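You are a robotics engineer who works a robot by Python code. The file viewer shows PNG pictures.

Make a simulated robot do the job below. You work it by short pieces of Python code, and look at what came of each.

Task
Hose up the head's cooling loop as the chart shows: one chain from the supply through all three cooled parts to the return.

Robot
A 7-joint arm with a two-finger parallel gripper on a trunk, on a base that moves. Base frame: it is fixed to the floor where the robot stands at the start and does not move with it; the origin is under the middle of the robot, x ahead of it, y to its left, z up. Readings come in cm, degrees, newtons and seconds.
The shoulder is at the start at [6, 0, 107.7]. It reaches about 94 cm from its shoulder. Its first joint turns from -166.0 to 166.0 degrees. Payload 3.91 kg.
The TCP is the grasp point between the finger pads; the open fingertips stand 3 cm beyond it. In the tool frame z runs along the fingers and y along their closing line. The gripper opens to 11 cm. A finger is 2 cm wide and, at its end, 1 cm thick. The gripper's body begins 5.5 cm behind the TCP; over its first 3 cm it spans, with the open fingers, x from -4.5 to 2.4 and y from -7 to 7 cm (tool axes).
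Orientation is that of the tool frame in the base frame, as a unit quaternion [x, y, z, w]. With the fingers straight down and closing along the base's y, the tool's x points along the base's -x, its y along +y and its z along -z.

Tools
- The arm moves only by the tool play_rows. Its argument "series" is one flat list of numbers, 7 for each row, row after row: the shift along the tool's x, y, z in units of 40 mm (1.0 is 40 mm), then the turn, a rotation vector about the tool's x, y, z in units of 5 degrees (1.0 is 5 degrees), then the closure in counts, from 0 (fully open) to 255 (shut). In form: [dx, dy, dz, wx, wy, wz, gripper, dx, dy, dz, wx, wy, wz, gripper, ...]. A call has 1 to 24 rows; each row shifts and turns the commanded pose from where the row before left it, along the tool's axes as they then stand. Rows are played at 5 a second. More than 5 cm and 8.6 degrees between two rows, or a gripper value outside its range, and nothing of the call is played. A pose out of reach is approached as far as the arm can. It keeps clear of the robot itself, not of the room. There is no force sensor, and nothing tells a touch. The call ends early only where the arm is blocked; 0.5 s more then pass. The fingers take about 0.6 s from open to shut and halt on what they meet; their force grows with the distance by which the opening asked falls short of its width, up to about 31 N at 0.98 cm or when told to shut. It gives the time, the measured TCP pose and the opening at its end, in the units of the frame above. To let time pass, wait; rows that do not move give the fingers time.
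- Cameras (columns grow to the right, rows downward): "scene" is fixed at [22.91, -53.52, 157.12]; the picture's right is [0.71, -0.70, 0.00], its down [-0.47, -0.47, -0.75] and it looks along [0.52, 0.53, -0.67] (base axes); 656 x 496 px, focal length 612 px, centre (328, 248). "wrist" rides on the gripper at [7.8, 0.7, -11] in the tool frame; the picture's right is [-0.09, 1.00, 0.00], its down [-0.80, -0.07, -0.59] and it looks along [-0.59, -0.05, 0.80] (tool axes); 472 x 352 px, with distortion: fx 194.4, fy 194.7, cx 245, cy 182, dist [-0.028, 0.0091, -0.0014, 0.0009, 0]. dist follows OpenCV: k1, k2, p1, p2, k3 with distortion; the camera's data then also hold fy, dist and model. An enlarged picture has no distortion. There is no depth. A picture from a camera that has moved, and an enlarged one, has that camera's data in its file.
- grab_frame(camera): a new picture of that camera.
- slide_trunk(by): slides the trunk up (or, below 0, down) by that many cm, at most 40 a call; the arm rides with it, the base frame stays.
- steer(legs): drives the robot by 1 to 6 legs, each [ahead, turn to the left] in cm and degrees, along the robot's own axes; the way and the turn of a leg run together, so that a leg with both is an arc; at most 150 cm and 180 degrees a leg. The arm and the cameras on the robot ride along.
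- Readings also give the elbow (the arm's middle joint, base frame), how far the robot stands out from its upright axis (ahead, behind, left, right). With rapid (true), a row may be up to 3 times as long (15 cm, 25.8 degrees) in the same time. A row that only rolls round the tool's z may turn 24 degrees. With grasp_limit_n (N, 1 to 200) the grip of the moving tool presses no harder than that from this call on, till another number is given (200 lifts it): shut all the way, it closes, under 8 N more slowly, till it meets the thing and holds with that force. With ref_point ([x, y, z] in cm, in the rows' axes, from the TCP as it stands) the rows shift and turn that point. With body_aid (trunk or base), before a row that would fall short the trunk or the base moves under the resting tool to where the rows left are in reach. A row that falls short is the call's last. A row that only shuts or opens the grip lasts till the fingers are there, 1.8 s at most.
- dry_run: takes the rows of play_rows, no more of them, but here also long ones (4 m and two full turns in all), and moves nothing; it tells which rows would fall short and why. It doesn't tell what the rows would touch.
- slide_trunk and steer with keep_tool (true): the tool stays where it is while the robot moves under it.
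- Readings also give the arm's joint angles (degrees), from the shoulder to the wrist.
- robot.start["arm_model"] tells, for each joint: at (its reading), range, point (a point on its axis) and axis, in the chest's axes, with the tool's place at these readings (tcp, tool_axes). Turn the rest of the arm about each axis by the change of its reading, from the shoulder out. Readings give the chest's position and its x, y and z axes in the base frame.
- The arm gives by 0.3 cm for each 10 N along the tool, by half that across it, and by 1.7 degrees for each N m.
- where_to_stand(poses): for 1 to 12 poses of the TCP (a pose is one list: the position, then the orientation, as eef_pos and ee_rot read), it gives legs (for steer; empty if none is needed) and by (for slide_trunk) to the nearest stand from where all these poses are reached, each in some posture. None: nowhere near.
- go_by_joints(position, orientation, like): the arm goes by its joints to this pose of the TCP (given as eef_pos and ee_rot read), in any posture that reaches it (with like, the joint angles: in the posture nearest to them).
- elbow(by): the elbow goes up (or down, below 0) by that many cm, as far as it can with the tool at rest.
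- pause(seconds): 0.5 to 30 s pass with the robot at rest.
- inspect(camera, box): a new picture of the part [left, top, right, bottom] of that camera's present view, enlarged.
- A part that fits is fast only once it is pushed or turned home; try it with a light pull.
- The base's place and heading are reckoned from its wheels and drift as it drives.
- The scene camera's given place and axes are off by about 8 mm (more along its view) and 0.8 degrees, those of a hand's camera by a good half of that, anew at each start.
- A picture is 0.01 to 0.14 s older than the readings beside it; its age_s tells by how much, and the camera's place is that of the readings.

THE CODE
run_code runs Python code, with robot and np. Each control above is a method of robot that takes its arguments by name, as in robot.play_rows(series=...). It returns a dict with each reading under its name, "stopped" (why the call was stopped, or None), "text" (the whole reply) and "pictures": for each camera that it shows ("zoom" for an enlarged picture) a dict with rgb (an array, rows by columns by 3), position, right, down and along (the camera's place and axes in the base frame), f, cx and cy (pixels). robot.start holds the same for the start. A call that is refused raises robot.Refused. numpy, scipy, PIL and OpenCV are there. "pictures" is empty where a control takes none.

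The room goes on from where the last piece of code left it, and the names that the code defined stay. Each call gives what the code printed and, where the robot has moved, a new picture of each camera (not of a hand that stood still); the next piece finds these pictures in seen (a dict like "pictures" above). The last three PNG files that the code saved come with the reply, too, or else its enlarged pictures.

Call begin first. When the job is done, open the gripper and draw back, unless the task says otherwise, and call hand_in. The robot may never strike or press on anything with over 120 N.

Request:
begin()

```text
The code runs in /workdir/runs/start0.
time: 0.0
eef_pos: [28.93, -20.78, 107.01]
ee_rot: [0.001, 1.0, 0.0, -0.001]
opening: 10.98
joint angles: [15.0, -4.8, -25.9, 132.1, -2.7, 52.3, -39.2]
elbow: [5.94, -1.72, 145.72]
trunk travel left (down, up): [-52.2, 8.8]
robot x, y, heading: [-0.25, 0.13, 0.1]
stands out: [34.8, 25.0, 25.8, 27.7]
chest position: [-0.01, 0.03, 107.66]
chest axes: [[1.0, 0.0, 0.0], [0.0, 1.0, 0.0], [0.0, 0.0, 1.0]]
at 0 s; pictures: scene, wrist
```

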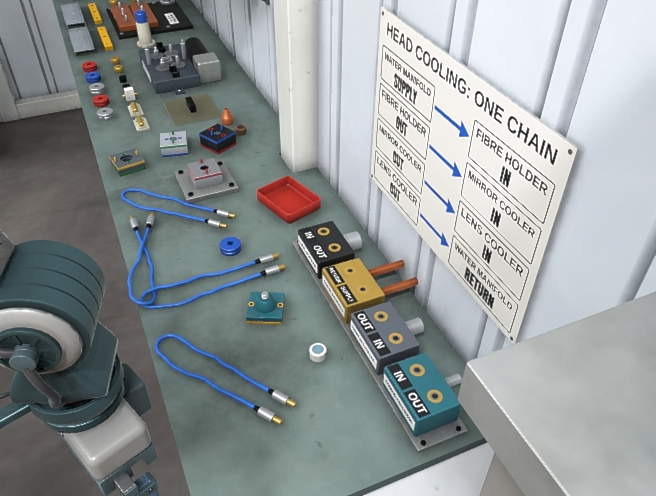

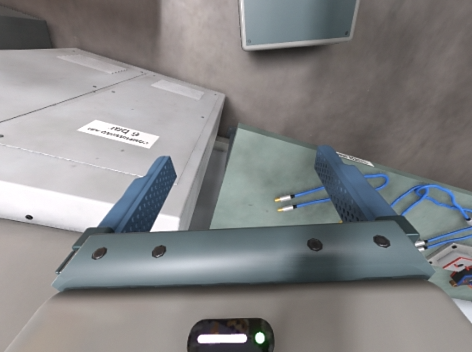

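```python
print(robot.start.keys())
print(robot.start['arm_model'])
print(robot.start['text'])
for k,v in robot.start['pictures'].items(): print(k,{a:b for a,b in v.items() if a!='rgb'})
from PIL import Image
def zoom(cam,box,name):
    r=robot.inspect(camera=cam,box=box)
    p=r['pictures']['zoom']
    Image.fromarray(p['rgb']).save(name)
    return p
z1=zoom('scene',[360,0,590,350],'a.png')
z2=zoom('scene',[280,200,480,460],'b.png')
z3=zoom('scene',[100,170,340,440],'c.png')
print({a:b for a,b in z3.items() if a!='rgb'},z3['rgb'].shape)
```

```text
dict_keys(['stopped', 'text', 'time', 'eef_pos', 'ee_rot', 'opening', 'joint angles', 'elbow', 'trunk travel left (down, up)', 'robot x, y, heading', 'stands out', 'chest position', 'chest axes', 'pictures', 'arm_model'])
{'at': [14.98, -4.83, -25.89, 132.09, -2.66, 52.29, -39.15], 'range': [[-164.0, 164.0], [-84.0, 118.0], [-147.0, 147.0], [2.0, 147.0], [-164.0, 164.0], [-115.0, 115.0], [-172.0, 172.0]], 'point': [[6.0, 0.0, -15.99], [6.0, 0.0, 0.01], [5.07, 0.25, 11.37], [5.75, -1.65, 38.16], [14.3, -8.84, 34.29], [28.9, -20.73, 19.74], [28.9, -20.73, 12.74]], 'axis': [[0.0, 0.0, -1.0], [0.2585, 0.966, 0.0], [-0.0814, 0.0218, 0.9964], [0.6528, 0.7566, 0.0368], [0.6135, -0.4996, -0.6116], [0.6315, 0.7754, 0.0001], [0.0, 0.0001, -1.0]], 'slides': [False, False, False, False, False, False, False], 'tcp': [28.91, -20.72, -0.76], 'tool_axes': [[-1.0, 0.0001, 0.0], [0.0001, 1.0, 0.0001], [0.0, 0.0001, -1.0]]}
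time: 0.0
eef_pos: [28.93, -20.78, 107.01]
ee_rot: [0.001, 1.0, 0.0, -0.001]
opening: 10.98
joint angles: [15.0, -4.8, -25.9, 132.1, -2.7, 52.3, -39.2]
elbow: [5.94, -1.72, 145.72]
trunk travel left (down, up): [-52.2, 8.8]
robot x, y, heading: [-0.25, 0.13, 0.1]
stands out: [34.8, 25.0, 25.8, 27.7]
chest position: [-0.01, 0.03, 107.66]
chest axes: [[1.0, 0.0, 0.0], [0.0, 1.0, 0.0], [0.0, 0.0, 1.0]]
scene {'position': array([ 22.91, -53.52, 157.12]), 'right': array([ 0.7114, -0.7028,  0.    ]), 'down': array([-0.4674, -0.4732, -0.7467]), 'along': array([ 0.5248,  0.5312, -0.6651]), 'f': 612.1, 'cx': 328.0, 'cy': 248.0, 'age_s': 0.043}
wrist {'position': array([ 21.12, -20.21, 118.05]), 'right': array([ 8.680e-02,  9.962e-01, -4.000e-04]), 'down': array([ 0.8012, -0.0696,  0.5942]), 'along': array([ 0.592 , -0.0519, -0.8043]), 'f': 194.4, 'cx': 245.0, 'cy': 182.0, 'fy': 194.7, 'dist': array([-0.028 ,  0.0091, -0.0014,  0.0009,  0.    ]), 'model': 'radial', 'age_s': 0.028}
{'position': array([ 22.91, -53.52, 157.12]), 'right': array([ 0.7114, -0.7028,  0.    ]), 'down': array([-0.4674, -0.4732, -0.7467]), 'along': array([ 0.5248,  0.5312, -0.6651]), 'f': 1124.5, 'cx': 526.4, 'cy': 143.3, 'age_s': 0.043} (496, 656, 3)
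at 0 s; pictures: a.png, b.png, c.png
```

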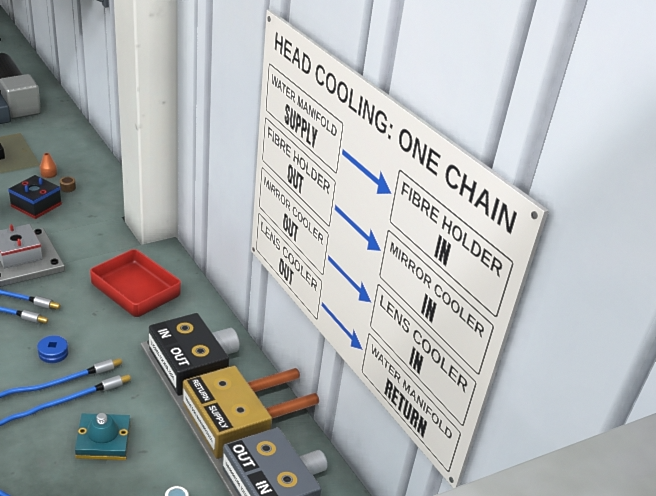

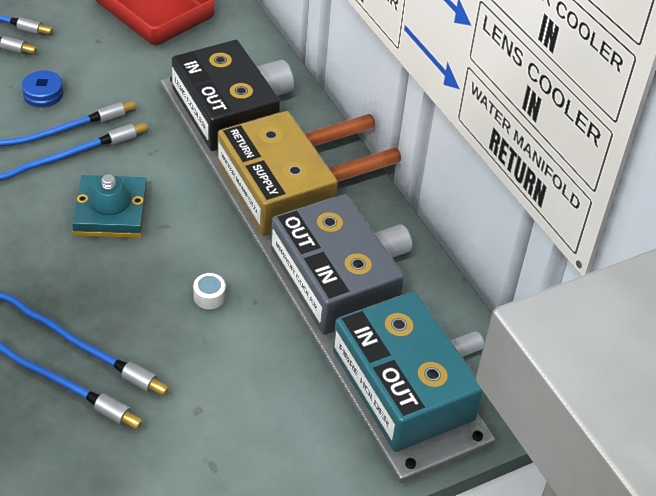

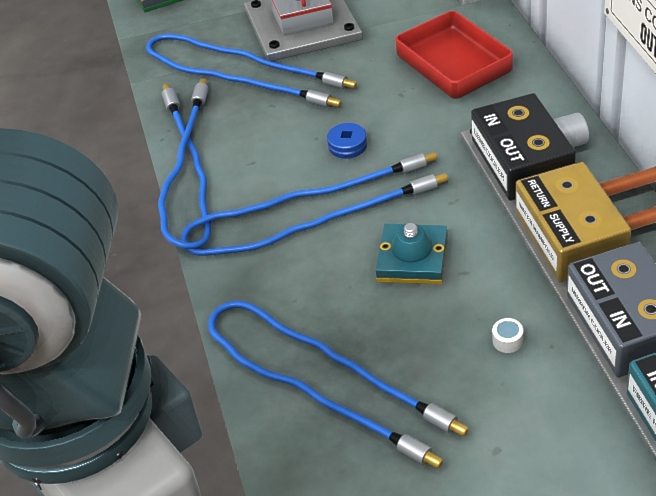

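```python
z1=zoom('scene',[285,210,395,320],'a.png')
z2=zoom('scene',[340,300,470,450],'b.png')
z3=zoom('scene',[110,200,220,320],'c.png')
```

```text
at 0 s; pictures: a.png, b.png, c.png
```

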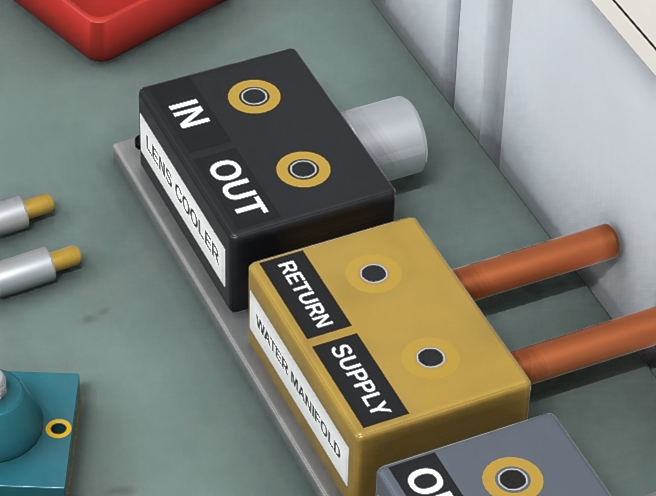

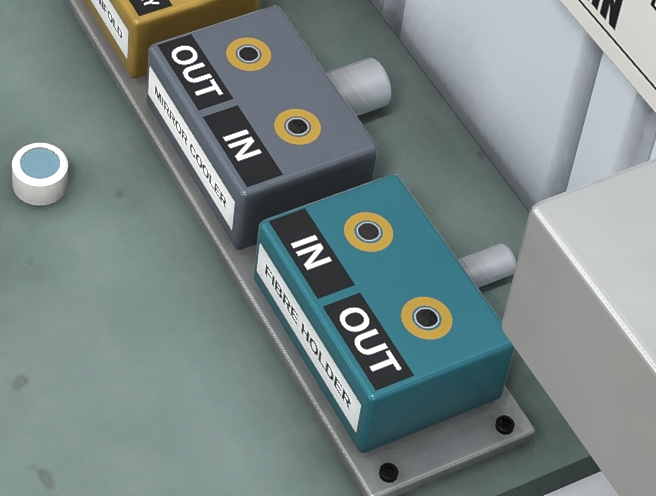

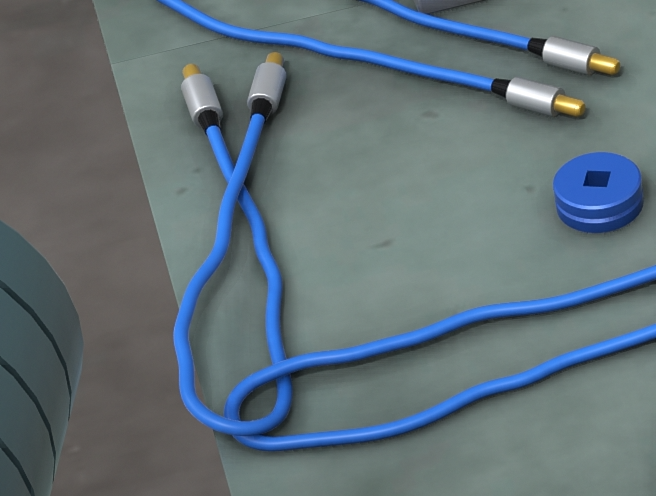

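```python
import cv2
from scipy.spatial.transform import Rotation as Rot
np.set_printoptions(precision=2,suppress=True,linewidth=150)
def ray(p,u,v):
    if 'dist' in p and p['dist'] is not None:
        K=np.array([[p['f'],0,p['cx']],[0,p.get('fy',p['f']),p['cy']],[0,0,1]])
        x,y=cv2.undistortPoints(np.array([[[u,v]]],float),K,np.array(p['dist']))[0,0]
    else:
        x,y=(u-p['cx'])/p['f'],(v-p['cy'])/p['f']
    d=x*np.array(p['right'])+y*np.array(p['down'])+np.array(p['along'])
    return np.array(p['position'],float),d/np.linalg.norm(d)
def onz(p,u,v,z):
    o,d=ray(p,u,v); return o+d*(z-o[2])/d[2]
def tri(rs):
    A=np.zeros((3,3));b=np.zeros(3)
    for o,d in rs:
        M=np.eye(3)-np.outer(d,d);A+=M;b+=M@o
    X=np.linalg.solve(A,b)
    return X,[round(float(np.linalg.norm(np.cross(X-o,d))),2) for o,d in rs]
def proj(p,X):
    v=np.array(X,float)-p['position']
    x,y,z=v@p['right'],v@p['down'],v@p['along']
    x/=z;y/=z
    if 'dist' in p:
        k1,k2,p1,p2,k3=p['dist'];r2=x*x+y*y
        g=1+k1*r2+k2*r2*r2
        x,y=x*g+2*p1*x*y+p2*(r2+2*x*x),y*g+p1*(r2+2*y*y)+2*p2*x*y
    return np.array([p['f']*x+p['cx'],p.get('fy',p['f'])*y+p['cy']])
S0=robot.start['pictures']['scene'];W0=robot.start['pictures']['wrist']
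print(tri([ray(S0,295,404),ray(W0,277,199)]),tri([ray(S0,280,421),ray(W0,279,210)]))
print(tri([ray(S0,295,404),ray(W0,279,210)]),tri([ray(S0,280,421),ray(W0,277,199)]))
zw=zoom('wrist',[200,100,472,300],'a.png')
```

```text
(array([ 54.87, -14.5 ,  81.36]), [0.75, 0.75]) (array([ 50.34, -16.48,  87.81]), [1.23, 1.23])
(array([ 54.19, -15.27,  84.82]), [0.34, 0.34]) (array([ 51.07, -15.68,  84.41]), [0.29, 0.29])
at 0 s; pictures: a.png
```

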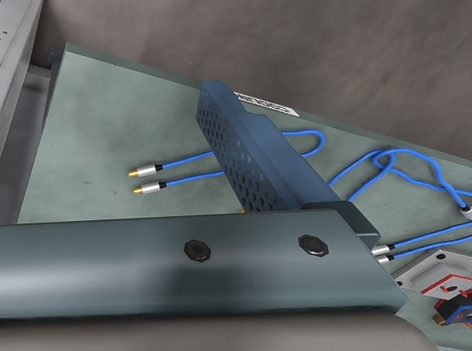

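```python
def ortho(p,z,x0,x1,y0,y1,s=10):
    # image: up = +x, left = +y
    xs=np.arange(x1,x0,-1/s);ys=np.arange(y1,y0,-1/s)
    X,Y=np.meshgrid(xs,ys,indexing='ij')
    V=np.stack([X,Y,np.full_like(X,z)],-1)-p['position']
    x,y,zz=V@p['right'],V@p['down'],V@p['along']
    x=x/zz;y=y/zz
    if 'dist' in p:
        k1,k2,p1,p2,k3=p['dist'];r2=x*x+y*y
        g=1+k1*r2+k2*r2*r2
        x,y=x*g+2*p1*x*y+p2*(r2+2*x*x),y*g+p1*(r2+2*y*y)+2*p2*x*y
    u=p['f']*x+p['cx'];v=p.get('fy',p['f'])*y+p['cy']
    u[zz<=0]=-1
    im=cv2.remap(p['rgb'],u.astype(np.float32),v.astype(np.float32),cv2.INTER_CUBIC)
    im=im.copy()
    st=10 if s<20 else 5 if s<40 else 1
    for xx in np.arange(np.ceil(x0/st)*st,x1,st):
        r=int((x1-xx)*s);cv2.line(im,(0,r),(12,r),(255,255,0),1);cv2.putText(im,'%d'%xx,(14,r+4),0,0.4,(255,255,0),1)
        for yy in np.arange(np.ceil(y0/st)*st,y1,st):
            cv2.circle(im,(int((y1-yy)*s),r),1,(255,255,0),-1)
    for yy in np.arange(np.ceil(y0/st)*st,y1,st):
        c=int((y1-yy)*s);cv2.line(im,(c,0),(c,12),(255,255,0),1);cv2.putText(im,'%d'%yy,(c-8,24),0,0.4,(255,255,0),1)
    return im
Image.fromarray(ortho(S0,84.5,20,110,-45,65,9)).save('a.png')
for n,(u,v) in dict(LI=(324,231),LO=(334,247),RE=(350,270),SU=(362,289),MO=(381,316),MI=(396,338),FI=(418,370),FO=(435,396)).items():
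    print(n,onz(S0,u,v,89))
```

```text
LI [79.27  4.51 89.  ]
LO [77.55  0.36 89.  ]
RE [75.44 -5.39 89.  ]
SU [73.68 -9.66 89.  ]
MO [ 71.58 -15.48  89.  ]
MI [ 69.95 -19.8   89.  ]
FI [ 67.79 -25.6   89.  ]
FO [ 66.1  -29.84  89.  ]
at 0 s; pictures: a.png
```

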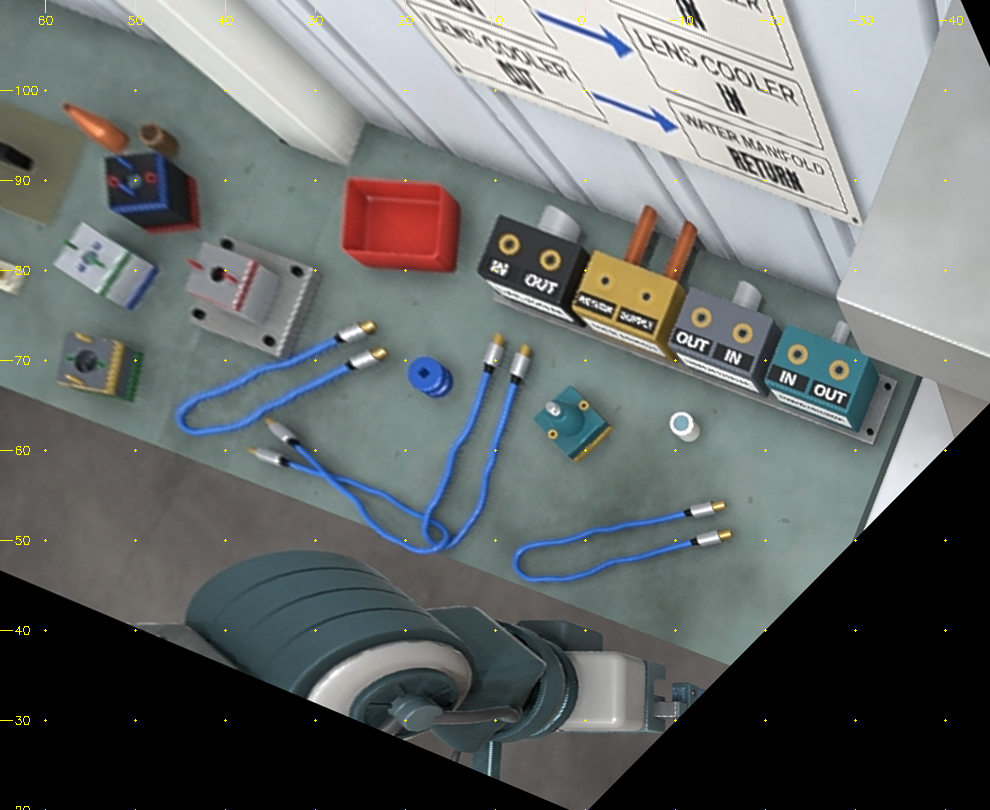

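```python
class St: pass
st=St(); st.r=robot.start; st.g=0
def upd(r):
    st.r=r
    return r
def meas(): return np.array(st.r['eef_pos'],float),Rot.from_quat(st.r['ee_rot'])
st.p,st.R=meas()
def cnt(w): return float(np.clip(255*(1-w/11.0),0,255))
def mkrows(p0,R0,p1,R1,g,step=3.0,ang=6.0,ref=np.zeros(3),n=None):
    # straight line of the tool point ref; p0,p1 are TCP positions
    rv=(R0.inv()*R1).as_rotvec()
    q0=p0+R0.apply(ref);q1=p1+R1.apply(ref)
    if n is None: n=int(max(1,np.ceil(np.linalg.norm(q1-q0)/step-1e-6),np.ceil(np.degrees(np.linalg.norm(rv))/ang-1e-6)))
    rows=[];p=p0;R=R0
    for i in range(1,n+1):
        Rn=R0*Rot.from_rotvec(rv*i/n);pn=q0+(q1-q0)*i/n-Rn.apply(ref)
        rows.append(list(R.inv().apply(pn-p)/4)+list(np.degrees((R.inv()*Rn).as_rotvec())/5)+[g])
        p,R=pn,Rn
    return rows
def rep(r=None):
    p,R=meas()
    print('t',st.r['time'],'p',p,'err',p-st.p,'rerr',np.degrees((R*st.R.inv()).as_rotvec()),'open',st.r['opening'],'q',st.r['joint angles'],'elb',st.r['elbow'],'stop',st.r['stopped'])
def play(rows,**kw):
    for i in range(0,len(rows),24):
        ch=rows[i:i+24]
        r=upd(robot.play_rows(series=[float(x) for row in ch for x in row],**kw))
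        for row in ch:
            st.p=st.p+st.R.apply(np.array(row[:3])*4);st.R=st.R*Rot.from_rotvec(np.radians(np.array(row[3:6])*5))
        st.g=ch[-1][6]
        if r['stopped']:
            print('STOPPED',r['text']);st.p,st.R=meas();raise RuntimeError('stopped')
    return r
def move(p=None,R=None,g=None,step=3.0,ang=6.0,ref=np.zeros(3),n=None,quiet=False,**kw):
    R=st.R if R is None else R
    ref=np.array(ref,float)
    p=(st.p+st.R.apply(ref)) if p is None else np.array(p,float)
    g=st.g if g is None else g
    r=play(mkrows(st.p,st.R,p-R.apply(ref),R,g,step,ang,ref,n),**kw)
    if not quiet: rep()
    return r
def dry(way,ref=np.zeros(3)):
    rows=[];p,R=st.p,st.R;ref=np.array(ref,float)
    for (p1,R1) in way:
        p1=np.array(p1,float)-R1.apply(ref)
        rows+=mkrows(p,R,p1,R1,st.g,30,45,ref);p,R=p1,R1
    print(robot.dry_run(series=[float(x) for row in rows for x in row])['text'])
def ori(yaw,tilt):
    # yaw: heading of the side opposite to the camera (tool -x); tilt>0 swings the fingers toward that heading (camera low)
    return Rot.from_euler('z',yaw,degrees=True)*Rot.from_euler('y',-tilt,degrees=True)*Rot.from_quat([0,1,0,0])
print(ori(0,30).as_matrix())
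dry([([45,-12,118],ori(-21,0))])
r=move([45,-12,118],ori(-21,0))
print(r['text'])
```

```text
[[-0.87  0.    0.5 ]
 [ 0.    1.    0.  ]
 [-0.5   0.   -0.87]]
every row is in reach
t 2.1 p [ 44.91 -11.82 118.11] err [-0.09  0.18  0.11] rerr [-0.09  0.13 -0.09] open 10.98 q [4.7, 3.7, -12.7, 103.5, 0.7, 72.9, 3.5] elb [12.02, -1.16, 145.36] stop None
time: 2.1
eef_pos: [44.91, -11.82, 118.11]
ee_rot: [0.183, 0.983, -0.001, -0.001]
opening: 10.98
joint angles: [4.7, 3.7, -12.7, 103.5, 0.7, 72.9, 3.5]
elbow: [12.02, -1.16, 145.36]
joints allow a turn about the tool's z of: [170.0, -170.0]
trunk travel left (down, up): [-52.2, 8.8]
robot x, y, heading: [-0.25, 0.13, 0.1]
stands out: [49.9, 25.0, 25.8, 25.8]
chest position: [0.0, 0.03, 107.65]
chest axes: [[1.0, 0.0, -0.0001], [0.0, 1.0, 0.0], [0.0001, 0.0, 1.0]]
at 2 s; pictures: scene, wrist
```

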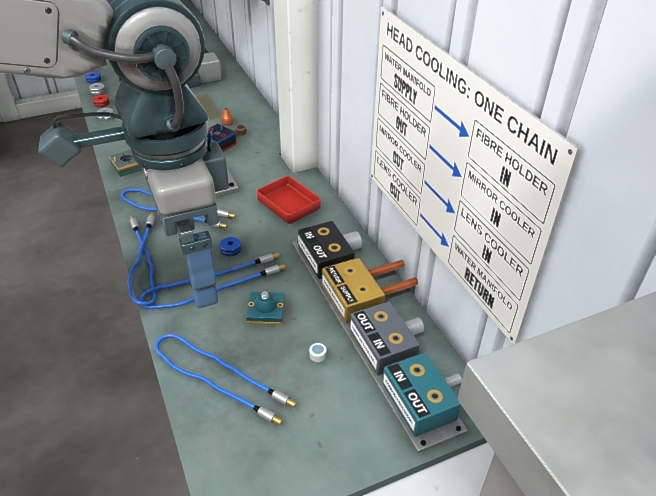

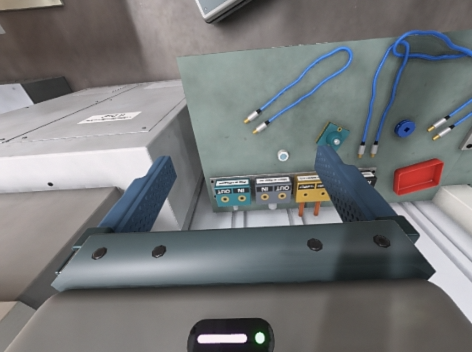

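```python
def tooloverlay(p,pts,name):
    P,R=meas();im=p['rgb'].copy()
    for q in pts:
        u=proj(p,P+R.apply(q));cv2.circle(im,(int(round(u[0])),int(round(u[1]))),2,(255,0,0),-1)
    Image.fromarray(im).save(name)
r=move(g=cnt(1.4))
z=zoom('scene',[20,100,280,320],'a.png')
tooloverlay(z,[[0,0,0],[0,0,3],[1,0,3],[-1,0,3],[7.8,.7,-11],[0,0,-5.5]],'a.png')
z=zoom('scene',[160,220,260,320],'b.png')
tooloverlay(z,[[0,0,0],[0,0,3],[1,0,3],[-1,0,3],[7.8,.7,-11],[0,0,-5.5]],'b.png')
z=zoom('wrist',[180,130,310,250],'c.png')
tooloverlay(z,[[0,0,0],[0,0,3],[1,.7,3],[-1,.7,3],[1,-.7,3],[-1,-.7,3]],'c.png')
print({a:b for a,b in z.items() if a!='rgb'},z['rgb'].shape)
```

```text
t 3.0 p [ 44.91 -11.79 118.09] err [-0.09  0.21  0.09] rerr [-0.09  0.13 -0.09] open 1.43 q [4.7, 3.7, -12.7, 103.6, 0.7, 72.9, 3.5] elb [12.02, -1.16, 145.36] stop None
{'position': array([ 37.95,  -8.44, 129.12]), 'right': array([ 0.44,  0.9 , -0.  ]), 'down': array([ 0.72, -0.36,  0.59]), 'along': array([ 0.53, -0.26, -0.81]), 'f': 565.4, 'cx': 236.1, 'cy': 151.5, 'age_s': 0.046} (351, 472, 3)
at 3 s; pictures: scene, wrist, a.png, b.png, c.png
```

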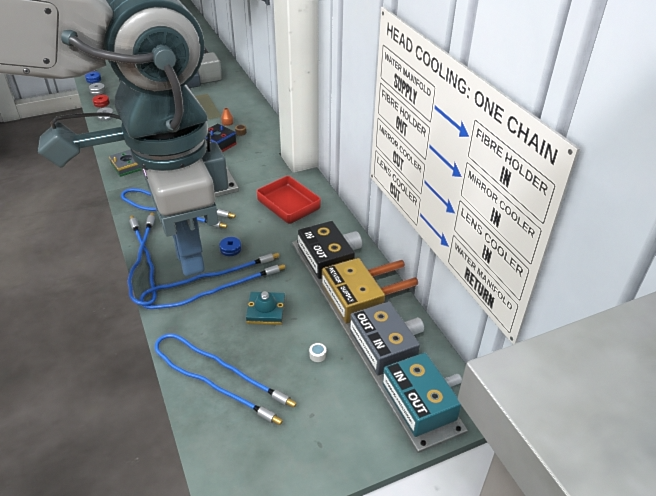

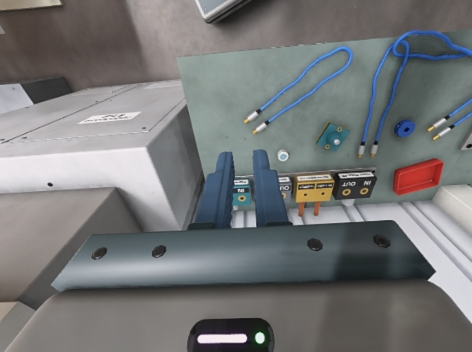

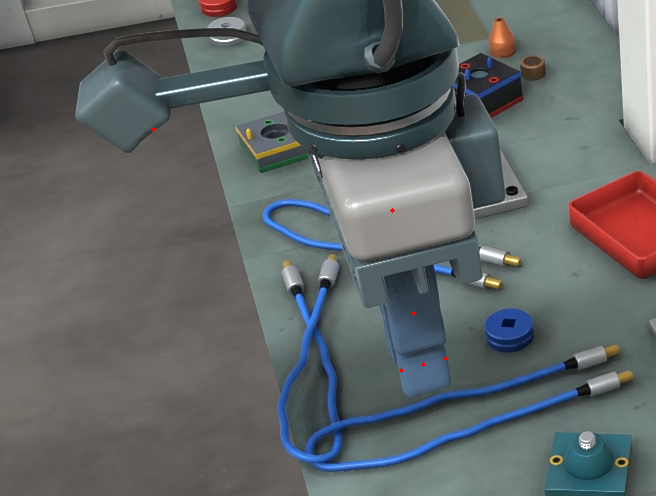

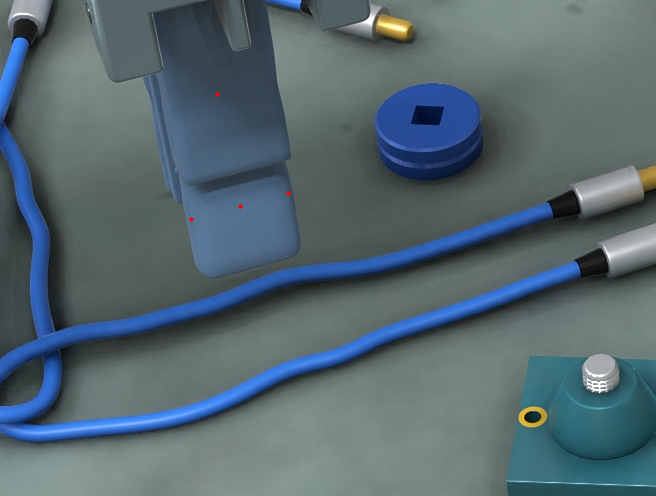

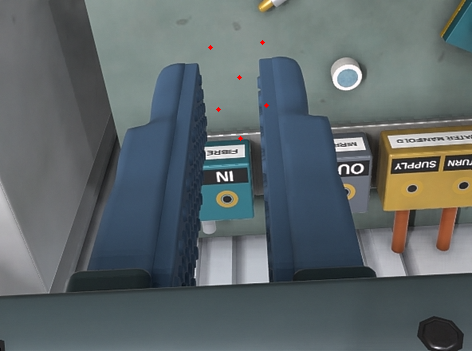

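```python
W=seen['wrist']
print('box corner',tri([ray(S0,468,362),ray(W,115,188)]))
print('bench corner',onz(W,177,58,84), 'cab corner',onz(W,150,146,90),onz(W,150,146,100))
PORT=dict(LI=(324,231),LO=(334,247),RE=(350,270),SU=(362,289),MO=(381,316),MI=(396,338),FI=(418,370),FO=(435,396))
PORT={k:onz(S0,*v,89) for k,v in PORT.items()}
def zoomat(cam,X,half=20,name=None,base=None):
    base=base or robot.grab_frame(camera=cam)['pictures'][cam]
    u,v=proj(base,X);H,Wd=base['rgb'].shape[:2]
    hw=half*Wd/H
    box=[int(max(0,u-hw)),int(max(0,v-half)),int(min(Wd,u+hw)),int(min(H,v+half))]
    p=robot.inspect(camera=cam,box=box)['pictures']['zoom']
    if name: Image.fromarray(p['rgb']).save(name)
    return p
move(g=0)
move([58,-12,116],ori(-21,-10))
z=zoomat('wrist',PORT['MI'],30,'a.png')
print({a:b for a,b in z.items() if a!='rgb'},z['rgb'].shape)
```

```text
box corner (array([ 50.89, -36.33, 109.07]), [6.52, 6.52])
bench corner [ 34.5  -21.84  84.  ] cab corner [ 45.6  -35.75  90.  ] [ 43.65 -28.77 100.  ]
t 4.0 p [ 44.92 -11.78 118.07] err [-0.08  0.22  0.07] rerr [-0.09  0.13 -0.09] open 11.0 q [4.7, 3.7, -12.7, 103.6, 0.7, 72.9, 3.5] elb [12.02, -1.16, 145.36] stop None
t 5.6 p [ 57.81 -11.84 116.  ] err [-0.19  0.16  0.  ] rerr [0.14 0.01 0.04] open 11.0 q [6.4, 29.2, -11.1, 72.0, 6.3, 89.3, 3.9] elb [27.53, -3.1, 138.97] stop None
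{'position': array([ 52.71,  -9.17, 128.23]), 'right': array([ 0.44,  0.9 , -0.01]), 'down': array([ 0.81, -0.39,  0.45]), 'along': array([ 0.4 , -0.21, -0.89]), 'f': 1134.9, 'cx': 277.1, 'cy': 163.3, 'age_s': 0.024} (351, 472, 3)
at 6 s; pictures: scene, wrist, a.png
```

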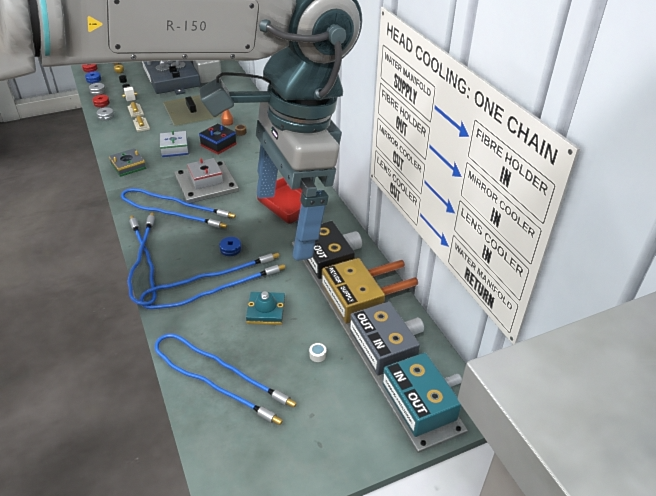

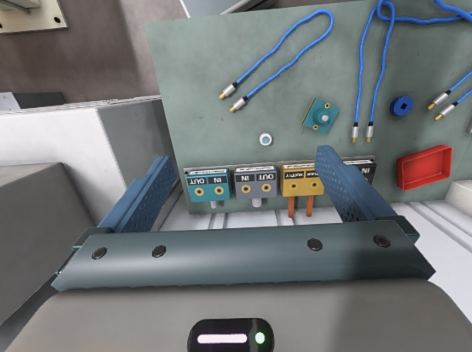

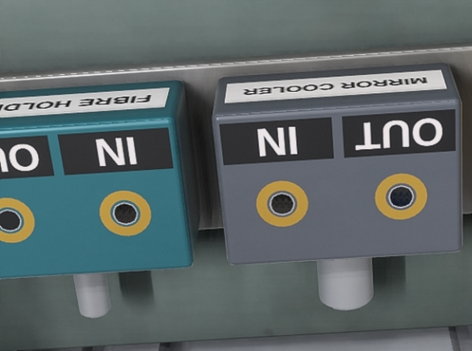

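```python
W2=W;W3=seen['wrist']
c1=tri([ray(W2,150,146),ray(W3,96,107)]);c2=tri([ray(W2,115,188),ray(W3,62,165)])
print(c1,c2)
print(onz(S0,468,362,c2[0][2]),onz(S0,656,288,c2[0][2]),onz(S0,590,496,c2[0][2]))
nrm=np.array([0.934,-0.357,0]);row=np.array([0.357,0.934,0])
for q in [c1[0],c2[0],onz(S0,468,362,c2[0][2]),onz(S0,590,496,c2[0][2]),PORT['FO'],PORT['LI']]: print(q@nrm,q@row)
def findport(p,X,search=1.5,dbg=None):
    u=proj(p,X);sc=p['f']/np.linalg.norm(X-p['position'])
    im=p['rgb'].astype(float);g=im.mean(2)
    R_=int(search*sc+0.8*sc)
    x0,y0=int(max(0,u[0]-R_)),int(max(0,u[1]-R_));x1,y1=int(min(g.shape[1],u[0]+R_)),int(min(g.shape[0],u[1]+R_))
    if x1-x0<10 or y1-y0<10: return None
    sub=im[y0:y1,x0:x1]
    yel=((sub[...,0]+sub[...,1])/2-sub[...,2])/(sub.mean(2)+20)
    m=(yel<0.3).astype(np.uint8)
    n,lab,stt,cen=cv2.connectedComponentsWithStats(m,connectivity=4)
    best=None
    for i in range(1,n):
        x,y,w,h,a=stt[i]
        if x==0 or y==0 or x+w>=m.shape[1] or y+h>=m.shape[0]: continue
        ra=max(w,h)/2/sc
        if not 0.35<ra<0.8: continue
        cs,_=cv2.findContours((lab==i).astype(np.uint8),cv2.RETR_EXTERNAL,cv2.CHAIN_APPROX_NONE)
        c=max(cs,key=len)
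        if len(c)<10: continue
        e=cv2.fitEllipse(c)
        fill=cv2.contourArea(c)/(np.pi*e[1][0]*e[1][1]/4)
        if abs(fill-1)>0.06: continue
        d=np.hypot(e[0][0]+x0-u[0],e[0][1]+y0-u[1])
        if best is None or d<best[0]: best=(d,np.array([e[0][0]+x0,e[0][1]+y0]),max(e[1])/sc,min(e[1])/sc)
    return best
for k in ['MI','MO','FI']: print(k,findport(z,PORT[k]),proj(z,PORT[k]))
```

```text
(array([ 44.61, -32.37,  95.28]), [0.24, 0.24]) (array([ 49.16, -47.19,  94.49]), [0.08, 0.08])
[ 69.68 -31.53  94.49] [ 99.71 -42.67  94.49] [ 64.33 -51.02  94.49]
53.21593956492227 -14.305509557150607
62.764164744728205 -26.526218901513346
76.3335201039473 -4.5768702814167055
78.29729335480125 -24.685237727705367
72.38999117700112 -4.275993413623421
72.4285578301921 32.513798667289834
MI None [238.83 176.77]
MO None [357.68 167.45]
FI None [ 81.85 189.61]
at 6 s; pictures: none, as the robot has not moved
```

```python
for k in ['MI','MO','FI']: print(k,findport(z,PORT[k],2.3),proj(z,PORT[k]))
print(proj(S0,c1[0]),proj(S0,c2[0]))
move([50,-5,118],ori(-60,10))
Image.fromarray(cv2.resize(robot.grab_frame(camera='wrist')['pictures']['wrist']['rgb'][::-1,::-1],None,fx=2,fy=2,interpolation=cv2.INTER_CUBIC)).save('a.png')
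```

```text
MI (np.float64(50.47405300700253), array([281.68, 203.45]), np.float64(1.1401714407018766), np.float64(0.9910993674121844)) [238.83 176.77]
MO (np.float64(51.63212751634176), array([400.56, 196.21]), np.float64(1.1474374705689885), np.float64(1.0081120329159932)) [357.68 167.45]
FI (np.float64(48.89916260354313), array([124.84, 212.91]), np.float64(1.1926068697341936), np.float64(1.0352364890716352)) [ 81.85 189.61]
[333.44 497.89] [476.12 575.96]
t 7.6 p [ 49.94  -4.82 117.81] err [-0.06  0.18 -0.19] rerr [ 0.11 -0.4   0.  ] open 11.0 q [-11.6, 6.0, -15.4, 101.9, -7.1, 66.6, 58.9] elb [13.51, 0.64, 145.13] stop None
at 8 s; pictures: scene, wrist, a.png
```

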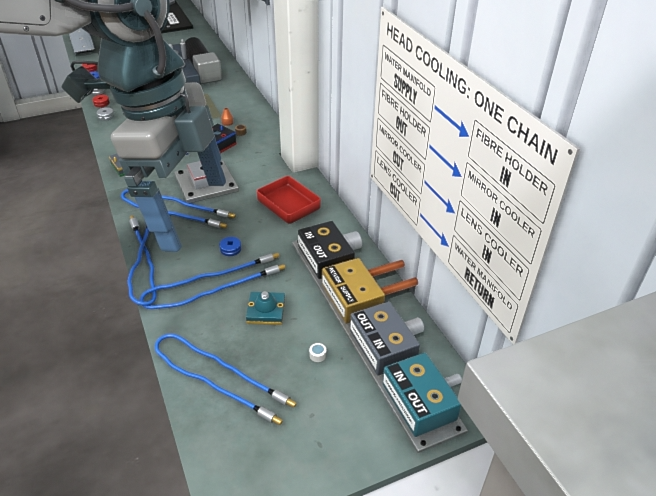

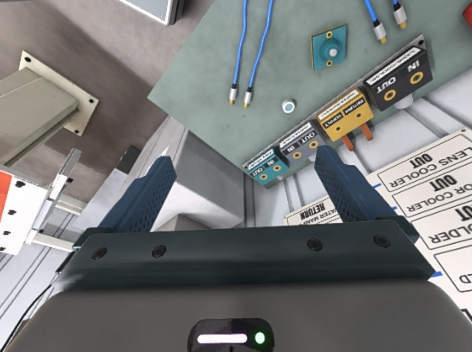

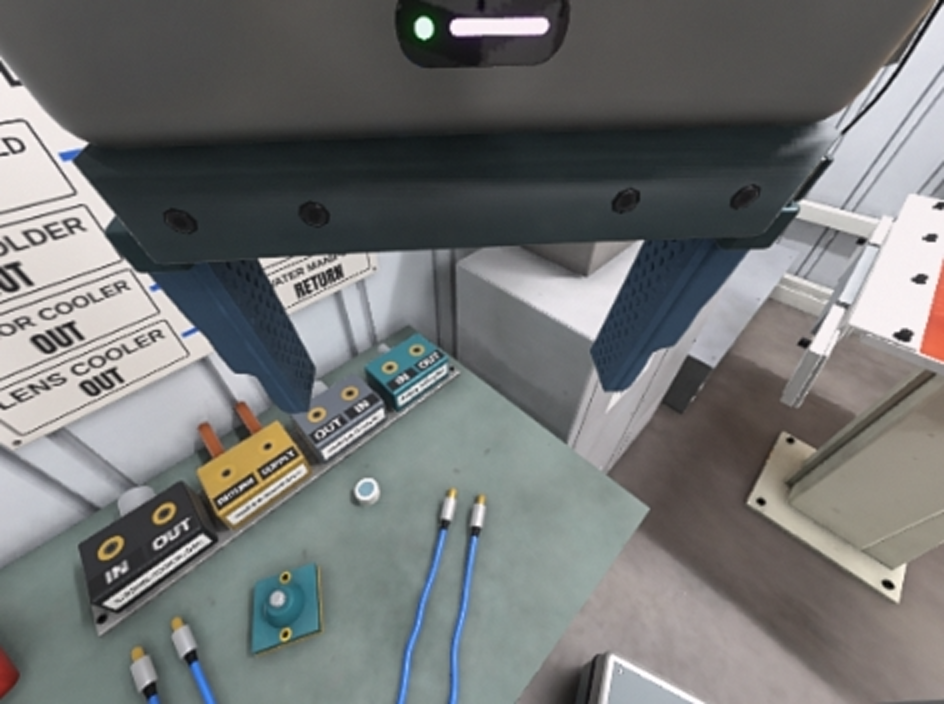

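```python
OBS=[]
PG={k:v+np.array([1.2,1.0,0]) for k,v in PORT.items()}
def strip(p): return {a:b for a,b in p.items() if a!='rgb'}
def collect(search=2.0):
    fr=robot.grab_frame(camera='wrist');base=fr['pictures']['wrist'];P,R=meas();out=[]
    for k,X in PG.items():
        u,v=proj(base,X)
        if not(45<u<430 and 32<v<220): continue
        z=zoomat('wrist',X,30,base=base)
        b=findport(z,X,search)
        if b is not None:
            OBS.append((k,P.copy(),R,strip(z),b[1]));out.append((k,round(b[0]),round(float(b[2]),2)))
    print(out)
collect()
def lookat(X,R,d,off=(0,0)):
    # put X at distance d along the camera's line through the picture's middle-top
    cam=np.array([7.8,.7,-11]);al=np.array([-0.40,-0.05,0.915])
    return X-R.apply(cam+al*d)
mid=(PG['SU']+PG['MO'])/2
for X,R,d in [(PG['MI'],ori(-21,20),30),(PG['SU'],ori(-21,42),27),(PG['RE'],ori(-21,-12),30),(PG['LO'],ori(15,20),28)]:
    p=lookat(X,R,d);print(p)
    move(p,R);collect()
```

```text
[('RE', 20, 1.43), ('SU', 18, 1.29), ('MO', 14, 1.35), ('MI', 11, 1.27), ('FI', 9, 1.23), ('FO', 6, 1.19)]
[ 62.5  -14.63 103.02]
t 9.6 p [ 62.5  -14.44 102.99] err [-0.    0.19 -0.03] rerr [0.08 0.08 0.08] open 11.0 q [7.9, 27.6, -7.2, 98.5, 1.7, 34.4, 5.9] elb [26.85, -3.25, 139.73] stop None
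[('RE', 8, 1.31), ('SU', 8, 1.16), ('MO', 14, 1.22), ('MI', 17, 1.18), ('FI', 20, 1.27), ('FO', 19, 1.39)]
[64.47 -3.97 97.18]
t 11.0 p [64.42 -3.74 97.07] err [-0.05  0.23 -0.11] rerr [-0.01  0.04  0.13] open 11.0 q [-27.4, 34.3, -32.7, 114.5, -2.4, -3.1, 29.2] elb [28.23, 9.19, 137.18] stop None
[('LI', 50, 1.6), ('LO', 44, 1.37), ('RE', 46, 1.06), ('SU', 45, 1.02), ('MO', 49, 1.27), ('MI', 48, 1.41)]
[ 76.28  -3.39 105.96]
t 13.3 p [ 74.93  -3.19 104.9 ] err [-1.35  0.2  -1.06] rerr [-2.07 -5.44 -0.  ] open 11.0 q [2.4, 67.7, -5.8, 17.6, 7.2, 100.8, 17.2] elb [42.36, -1.86, 118.67] stop None
[('LI', 53, 1.33), ('LO', 51, 1.21), ('RE', 49, 1.0), ('SU', 53, 1.03), ('MO', 50, 1.33), ('MI', 49, 1.46), ('FI', 49, 1.7)]
[ 70.66  -0.09 101.58]
t 15.4 p [69.82 -0.25 99.96] err [-0.84 -0.16 -1.62] rerr [-2.16 -5.58  0.03] open 11.0 q [4.1, 35.2, 3.9, 91.8, 3.0, 28.3, -19.5] elb [30.9, -1.61, 136.7] stop None
[('LI', 19, 1.12), ('LO', 18, 1.1), ('RE', 27, 1.05), ('SU', 34, 1.22)]
at 15 s; pictures: scene, wrist, 068_zoom.png, 069_zoom.png, 070_zoom.png
```

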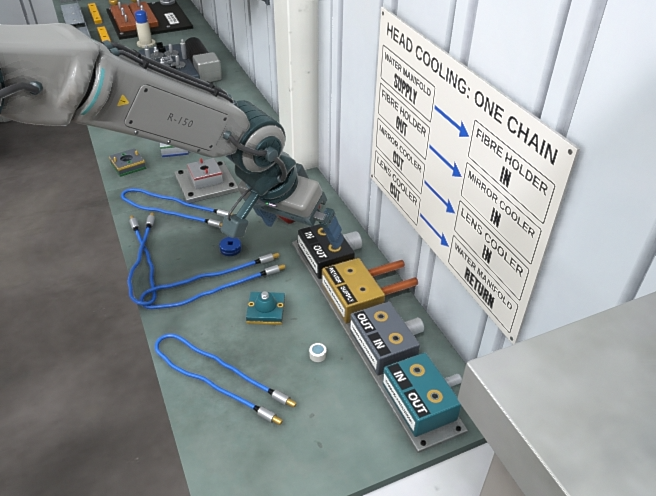

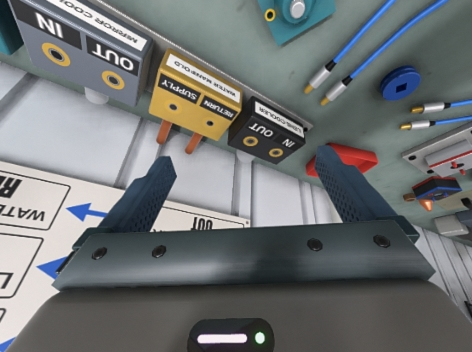

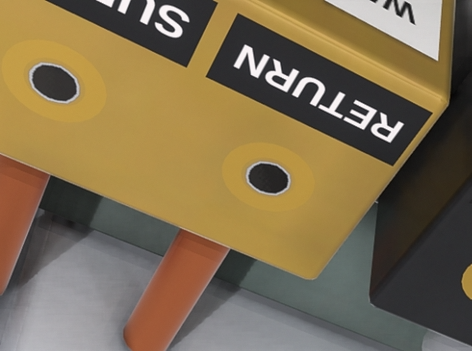

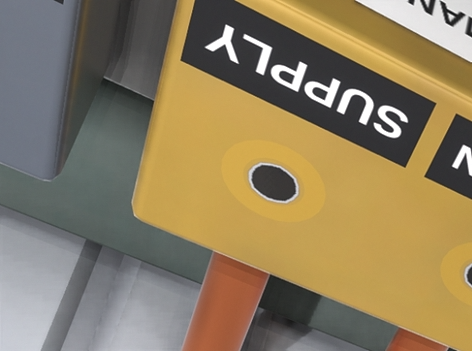

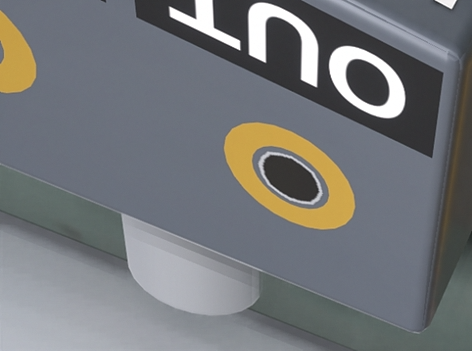

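```python
st.p,st.R=meas()
from scipy.optimize import least_squares
def corr(p,P,R,h):
    # h: translation (cm) and rotation (deg) of the camera in tool axes
    q=dict(p);D=R*Rot.from_rotvec(np.radians(h[3:6]))*R.inv()
    q['position']=np.array(p['position'])+R.apply(h[:3])
    for a in ['right','down','along']: q[a]=D.apply(p[a])
    return q
keys=list(PG)
def res(x):
    h=x[:6];X=dict(zip(keys,x[6:].reshape(-1,3)));r=[]
    for k,P,R,z,uv in OBS:
        q=corr(z,P,R,h);d=np.linalg.norm(X[k]-q['position'])
        r+=list((proj(q,X[k])-uv)*d/q['f']/0.04)
    r+=list(h[:3]/0.5)+list(h[3:]/0.5)
    return np.array(r)
def fit():
    global HE,PG
    x0=np.r_[np.zeros(6),np.array([PG[k] for k in keys]).ravel()]
    s=least_squares(res,x0,loss='soft_l1')
    HE=s.x[:6];PG=dict(zip(keys,s.x[6:].reshape(-1,3)))
    cov=np.linalg.inv(s.jac.T@s.jac)
    print('HE',HE,'sd',np.sqrt(np.diag(cov))[:9],'rms cm',np.sqrt(np.mean(s.fun[:-6]**2))*0.04)
    for k in keys: print(k,PG[k])
    return s
s=fit()
print((s.fun[:-6]*0.04).reshape(-1,2).T)
```

```text
HE [-0.18  0.    0.11  0.08  0.48 -0.15] sd [0.09 0.11 0.11 0.12 0.11 0.1  0.1  0.07 0.08] rms cm 0.04709677802525489
LI [82.05  6.62 87.58]
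LO [80.28  2.11 87.55]
RE [77.91 -3.92 87.54]
SU [76.17 -8.42 87.5 ]
MO [ 73.84 -14.41  87.4 ]
MI [ 72.1  -18.93  87.35]
FI [ 69.76 -24.96  87.28]
FO [ 68.03 -29.57  87.19]
[[ 0.03  0.01  0.01  0.    0.   -0.01 -0.04 -0.05 -0.02 -0.01  0.02  0.03  0.01  0.01  0.02  0.05  0.12  0.15 -0.05 -0.1  -0.14 -0.15 -0.1  -0.07
  -0.01  0.03  0.03  0.03  0.05]
 [-0.02 -0.01 -0.01 -0.01  0.    0.04  0.01  0.01 -0.02 -0.01 -0.03 -0.02 -0.01 -0.01  0.02  0.02 -0.   -0.    0.01  0.02  0.    0.    0.01  0.01
   0.02  0.02  0.01 -0.02 -0.02]]
at 15 s; pictures: none, as the robot has not moved
```

```python
def play(rows,**kw):
    for i in range(0,len(rows),24):
        ch=rows[i:i+24]
        r=upd(robot.play_rows(series=[float(x) for row in ch for x in row],**kw))
        for row in ch:
            st.p=st.p+st.R.apply(np.array(row[:3])*4);st.R=st.R*Rot.from_rotvec(np.radians(np.array(row[3:6])*5))
        st.g=ch[-1][6]
        extra=[l for l in r['text'].split('\n') if not l.startswith(('time:','eef_pos','ee_rot','opening','joint angles','elbow:','joints allow','trunk travel','robot x','stands out','chest '))]
        if extra: print('NOTE',extra)
        p,R=meas()
        if r['stopped'] or np.linalg.norm(p-st.p)>1.2 or np.degrees((R*st.R.inv()).magnitude())>4:
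            rep();print('STOPPED',r['text']);st.p,st.R=meas();raise RuntimeError('stopped')
    return r
def wpic():
    r=robot.grab_frame(camera='wrist');P,R=meas()
    return corr(r['pictures']['wrist'],P,R,HE)
def wz(X,half=30,name=None):
    P,R=meas();return corr(zoomat('wrist',X,half,name,base=wpic()),P,R,HE)
move([58,12,112],ori(-21,-25))
WA=wpic()
Image.fromarray(ortho(WA,83,35,95,-35,55,11)).save('a.png')
collect()
```

```text
t 18.0 p [ 58.1   12.08 112.21] err [0.1  0.08 0.21] rerr [0.26 0.34 0.06] open 11.0 q [-9.7, 37.4, -2.5, 66.7, 13.6, 98.2, 27.6] elb [31.95, 4.2, 135.61] stop None
[]
at 18 s; pictures: scene, wrist, a.png
```

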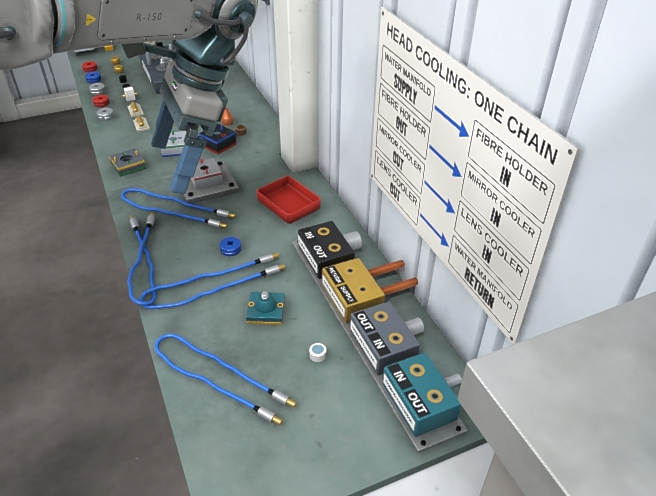

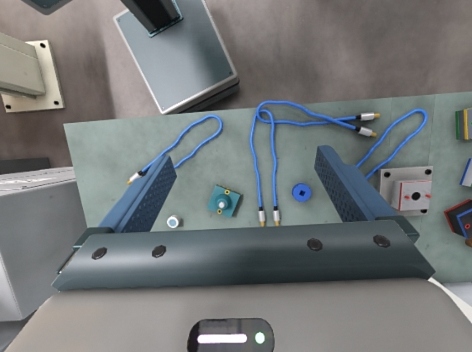

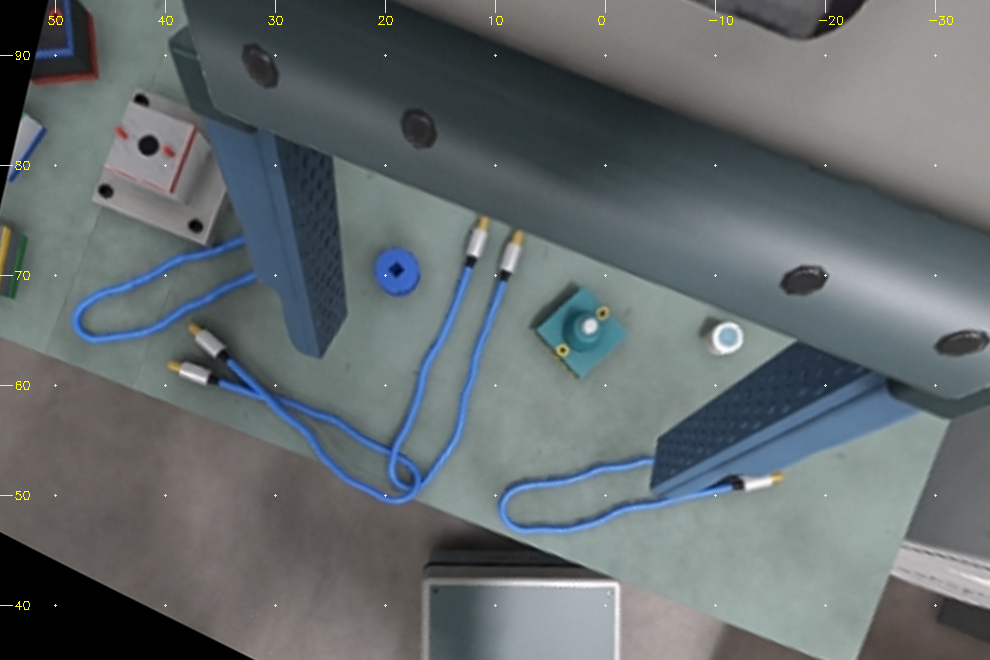

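```python
move([38,-8,120],ori(-21,0))
move([30,-20,120],ori(-130,-10))
Wr=wpic()
move([38,0,120],ori(0,0))
move([30,25,120],ori(120,-10))
Wl=wpic()
a=ortho(Wr,0,-90,90,-110,110,3);b=ortho(Wl,0,-90,90,-110,110,3)
Image.fromarray(np.hstack([b,a])).save('a.png')
Image.fromarray(np.hstack([Wl['rgb'][::-1,::-1],Wr['rgb'][::-1,::-1]])).save('b.png')
```

```text
t 20.5 p [ 38.12  -8.04 120.14] err [ 0.12 -0.04  0.14] rerr [ 0.31  0.41 -0.09] open 11.0 q [0.4, -8.2, -12.3, 112.8, -1.5, 75.7, 8.9] elb [4.08, -0.67, 145.97] stop None
t 24.8 p [ 30.07 -19.87 120.02] err [0.07 0.13 0.02] rerr [ 0.25  0.62 -0.06] open 11.0 q [22.5, -11.2, -19.8, 115.5, 6.2, 76.0, 86.7] elb [2.2, 0.13, 145.66] stop None
t 29.7 p [ 38.07   0.13 119.98] err [ 0.07  0.13 -0.02] rerr [ 0.    0.57 -0.11] open 11.0 q [-6.5, -9.7, -5.5, 114.4, -1.0, 75.7, 1.4] elb [3.32, -0.76, 145.85] stop None
t 34.3 p [ 30.01  24.85 120.36] err [ 0.01 -0.15  0.36] rerr [0.11 0.54 0.15] open 11.0 q [-34.8, -4.2, 15.5, 108.9, -8.0, 79.1, -68.2] elb [6.24, 0.96, 145.93] stop None
at 34 s; pictures: scene, wrist, a.png, b.png
```

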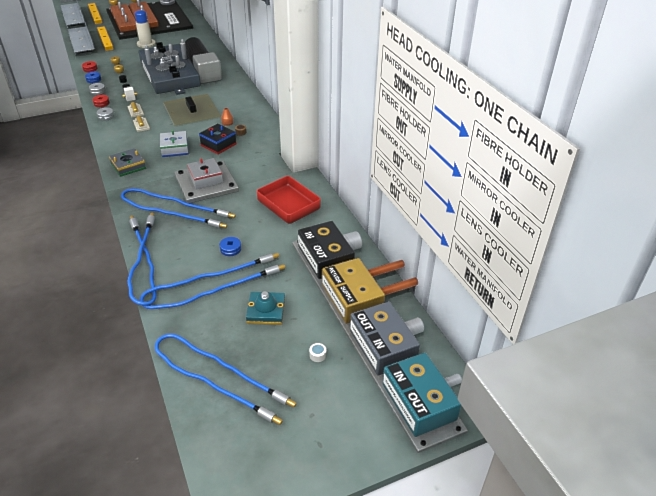

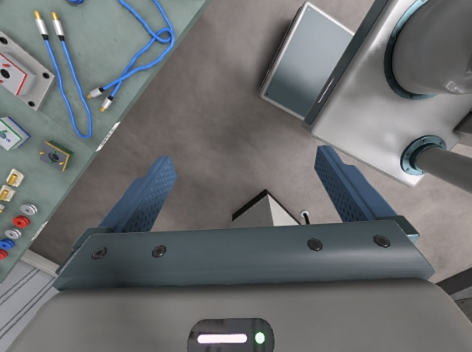

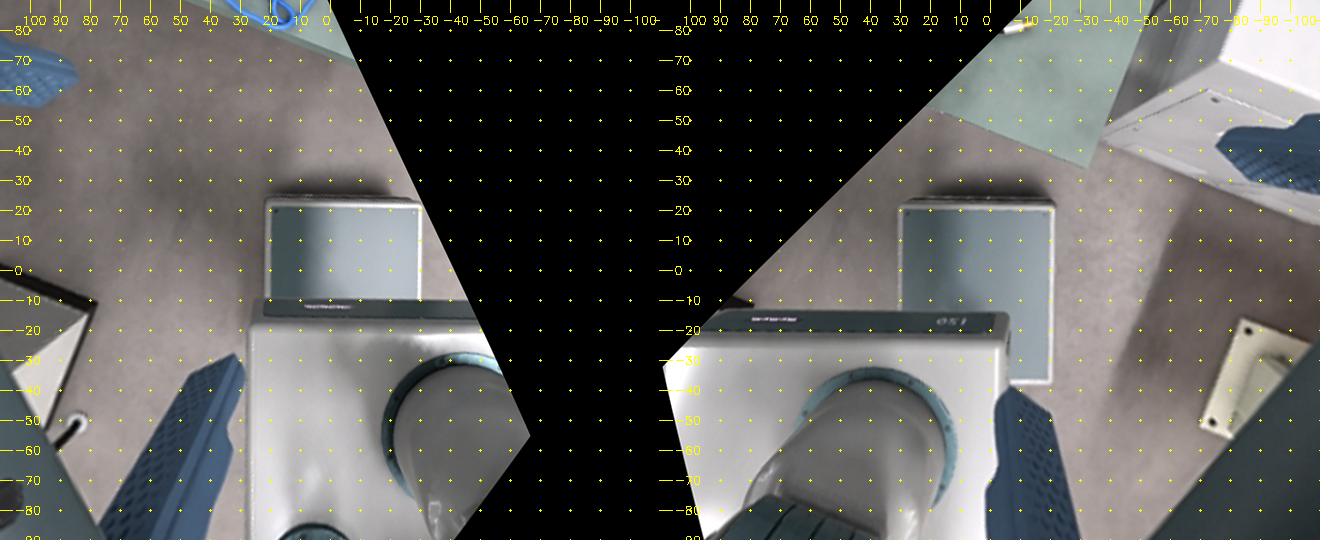

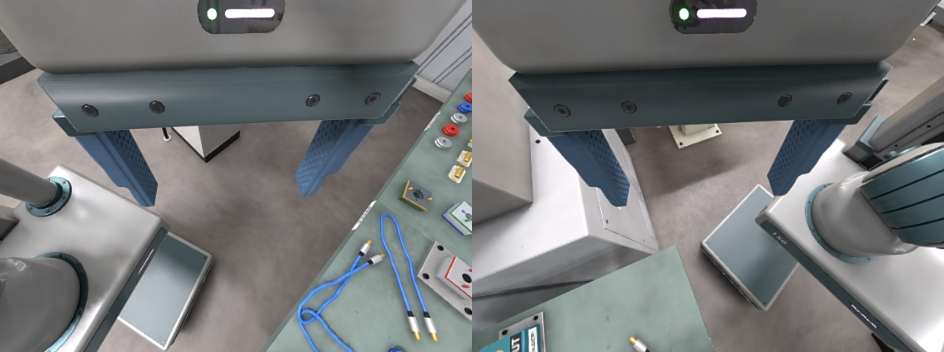

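```python
move([32,0,120],ori(0,0))
r=upd(robot.steer(legs=[[0,50],[20,0],[0,-65],[5,0]]));print(r['text'])
st.p,st.R=meas()
```

```text
t 38.9 p [ 32.06  -0.1  120.25] err [ 0.06 -0.1   0.25] rerr [ 0.34  0.57 -0.11] open 11.0 q [-7.1, -19.0, -5.5, 121.8, -1.5, 77.5, 2.3] elb [-2.67, -1.37, 145.02] stop None
time: 46.4
eef_pos: [48.38, 6.12, 120.22]
ee_rot: [0.125, 0.992, 0.002, -0.005]
opening: 11.0
joint angles: [-7.1, -18.9, -5.5, 121.9, -1.6, 77.5, 2.2]
elbow: [14.55, 13.45, 144.71]
trunk travel left (down, up): [-52.2, 8.8]
robot x, y, heading: [16.99, 14.18, -14.6]
stands out: [36.7, 25.5, 25.8, 25.8]
chest position: [17.34, 14.4, 107.75]
chest axes: [[0.9683, -0.2499, -0.0004], [0.2499, 0.9683, -0.0001], [0.0004, 0.0, 1.0]]
at 46 s; pictures: scene, wrist
```

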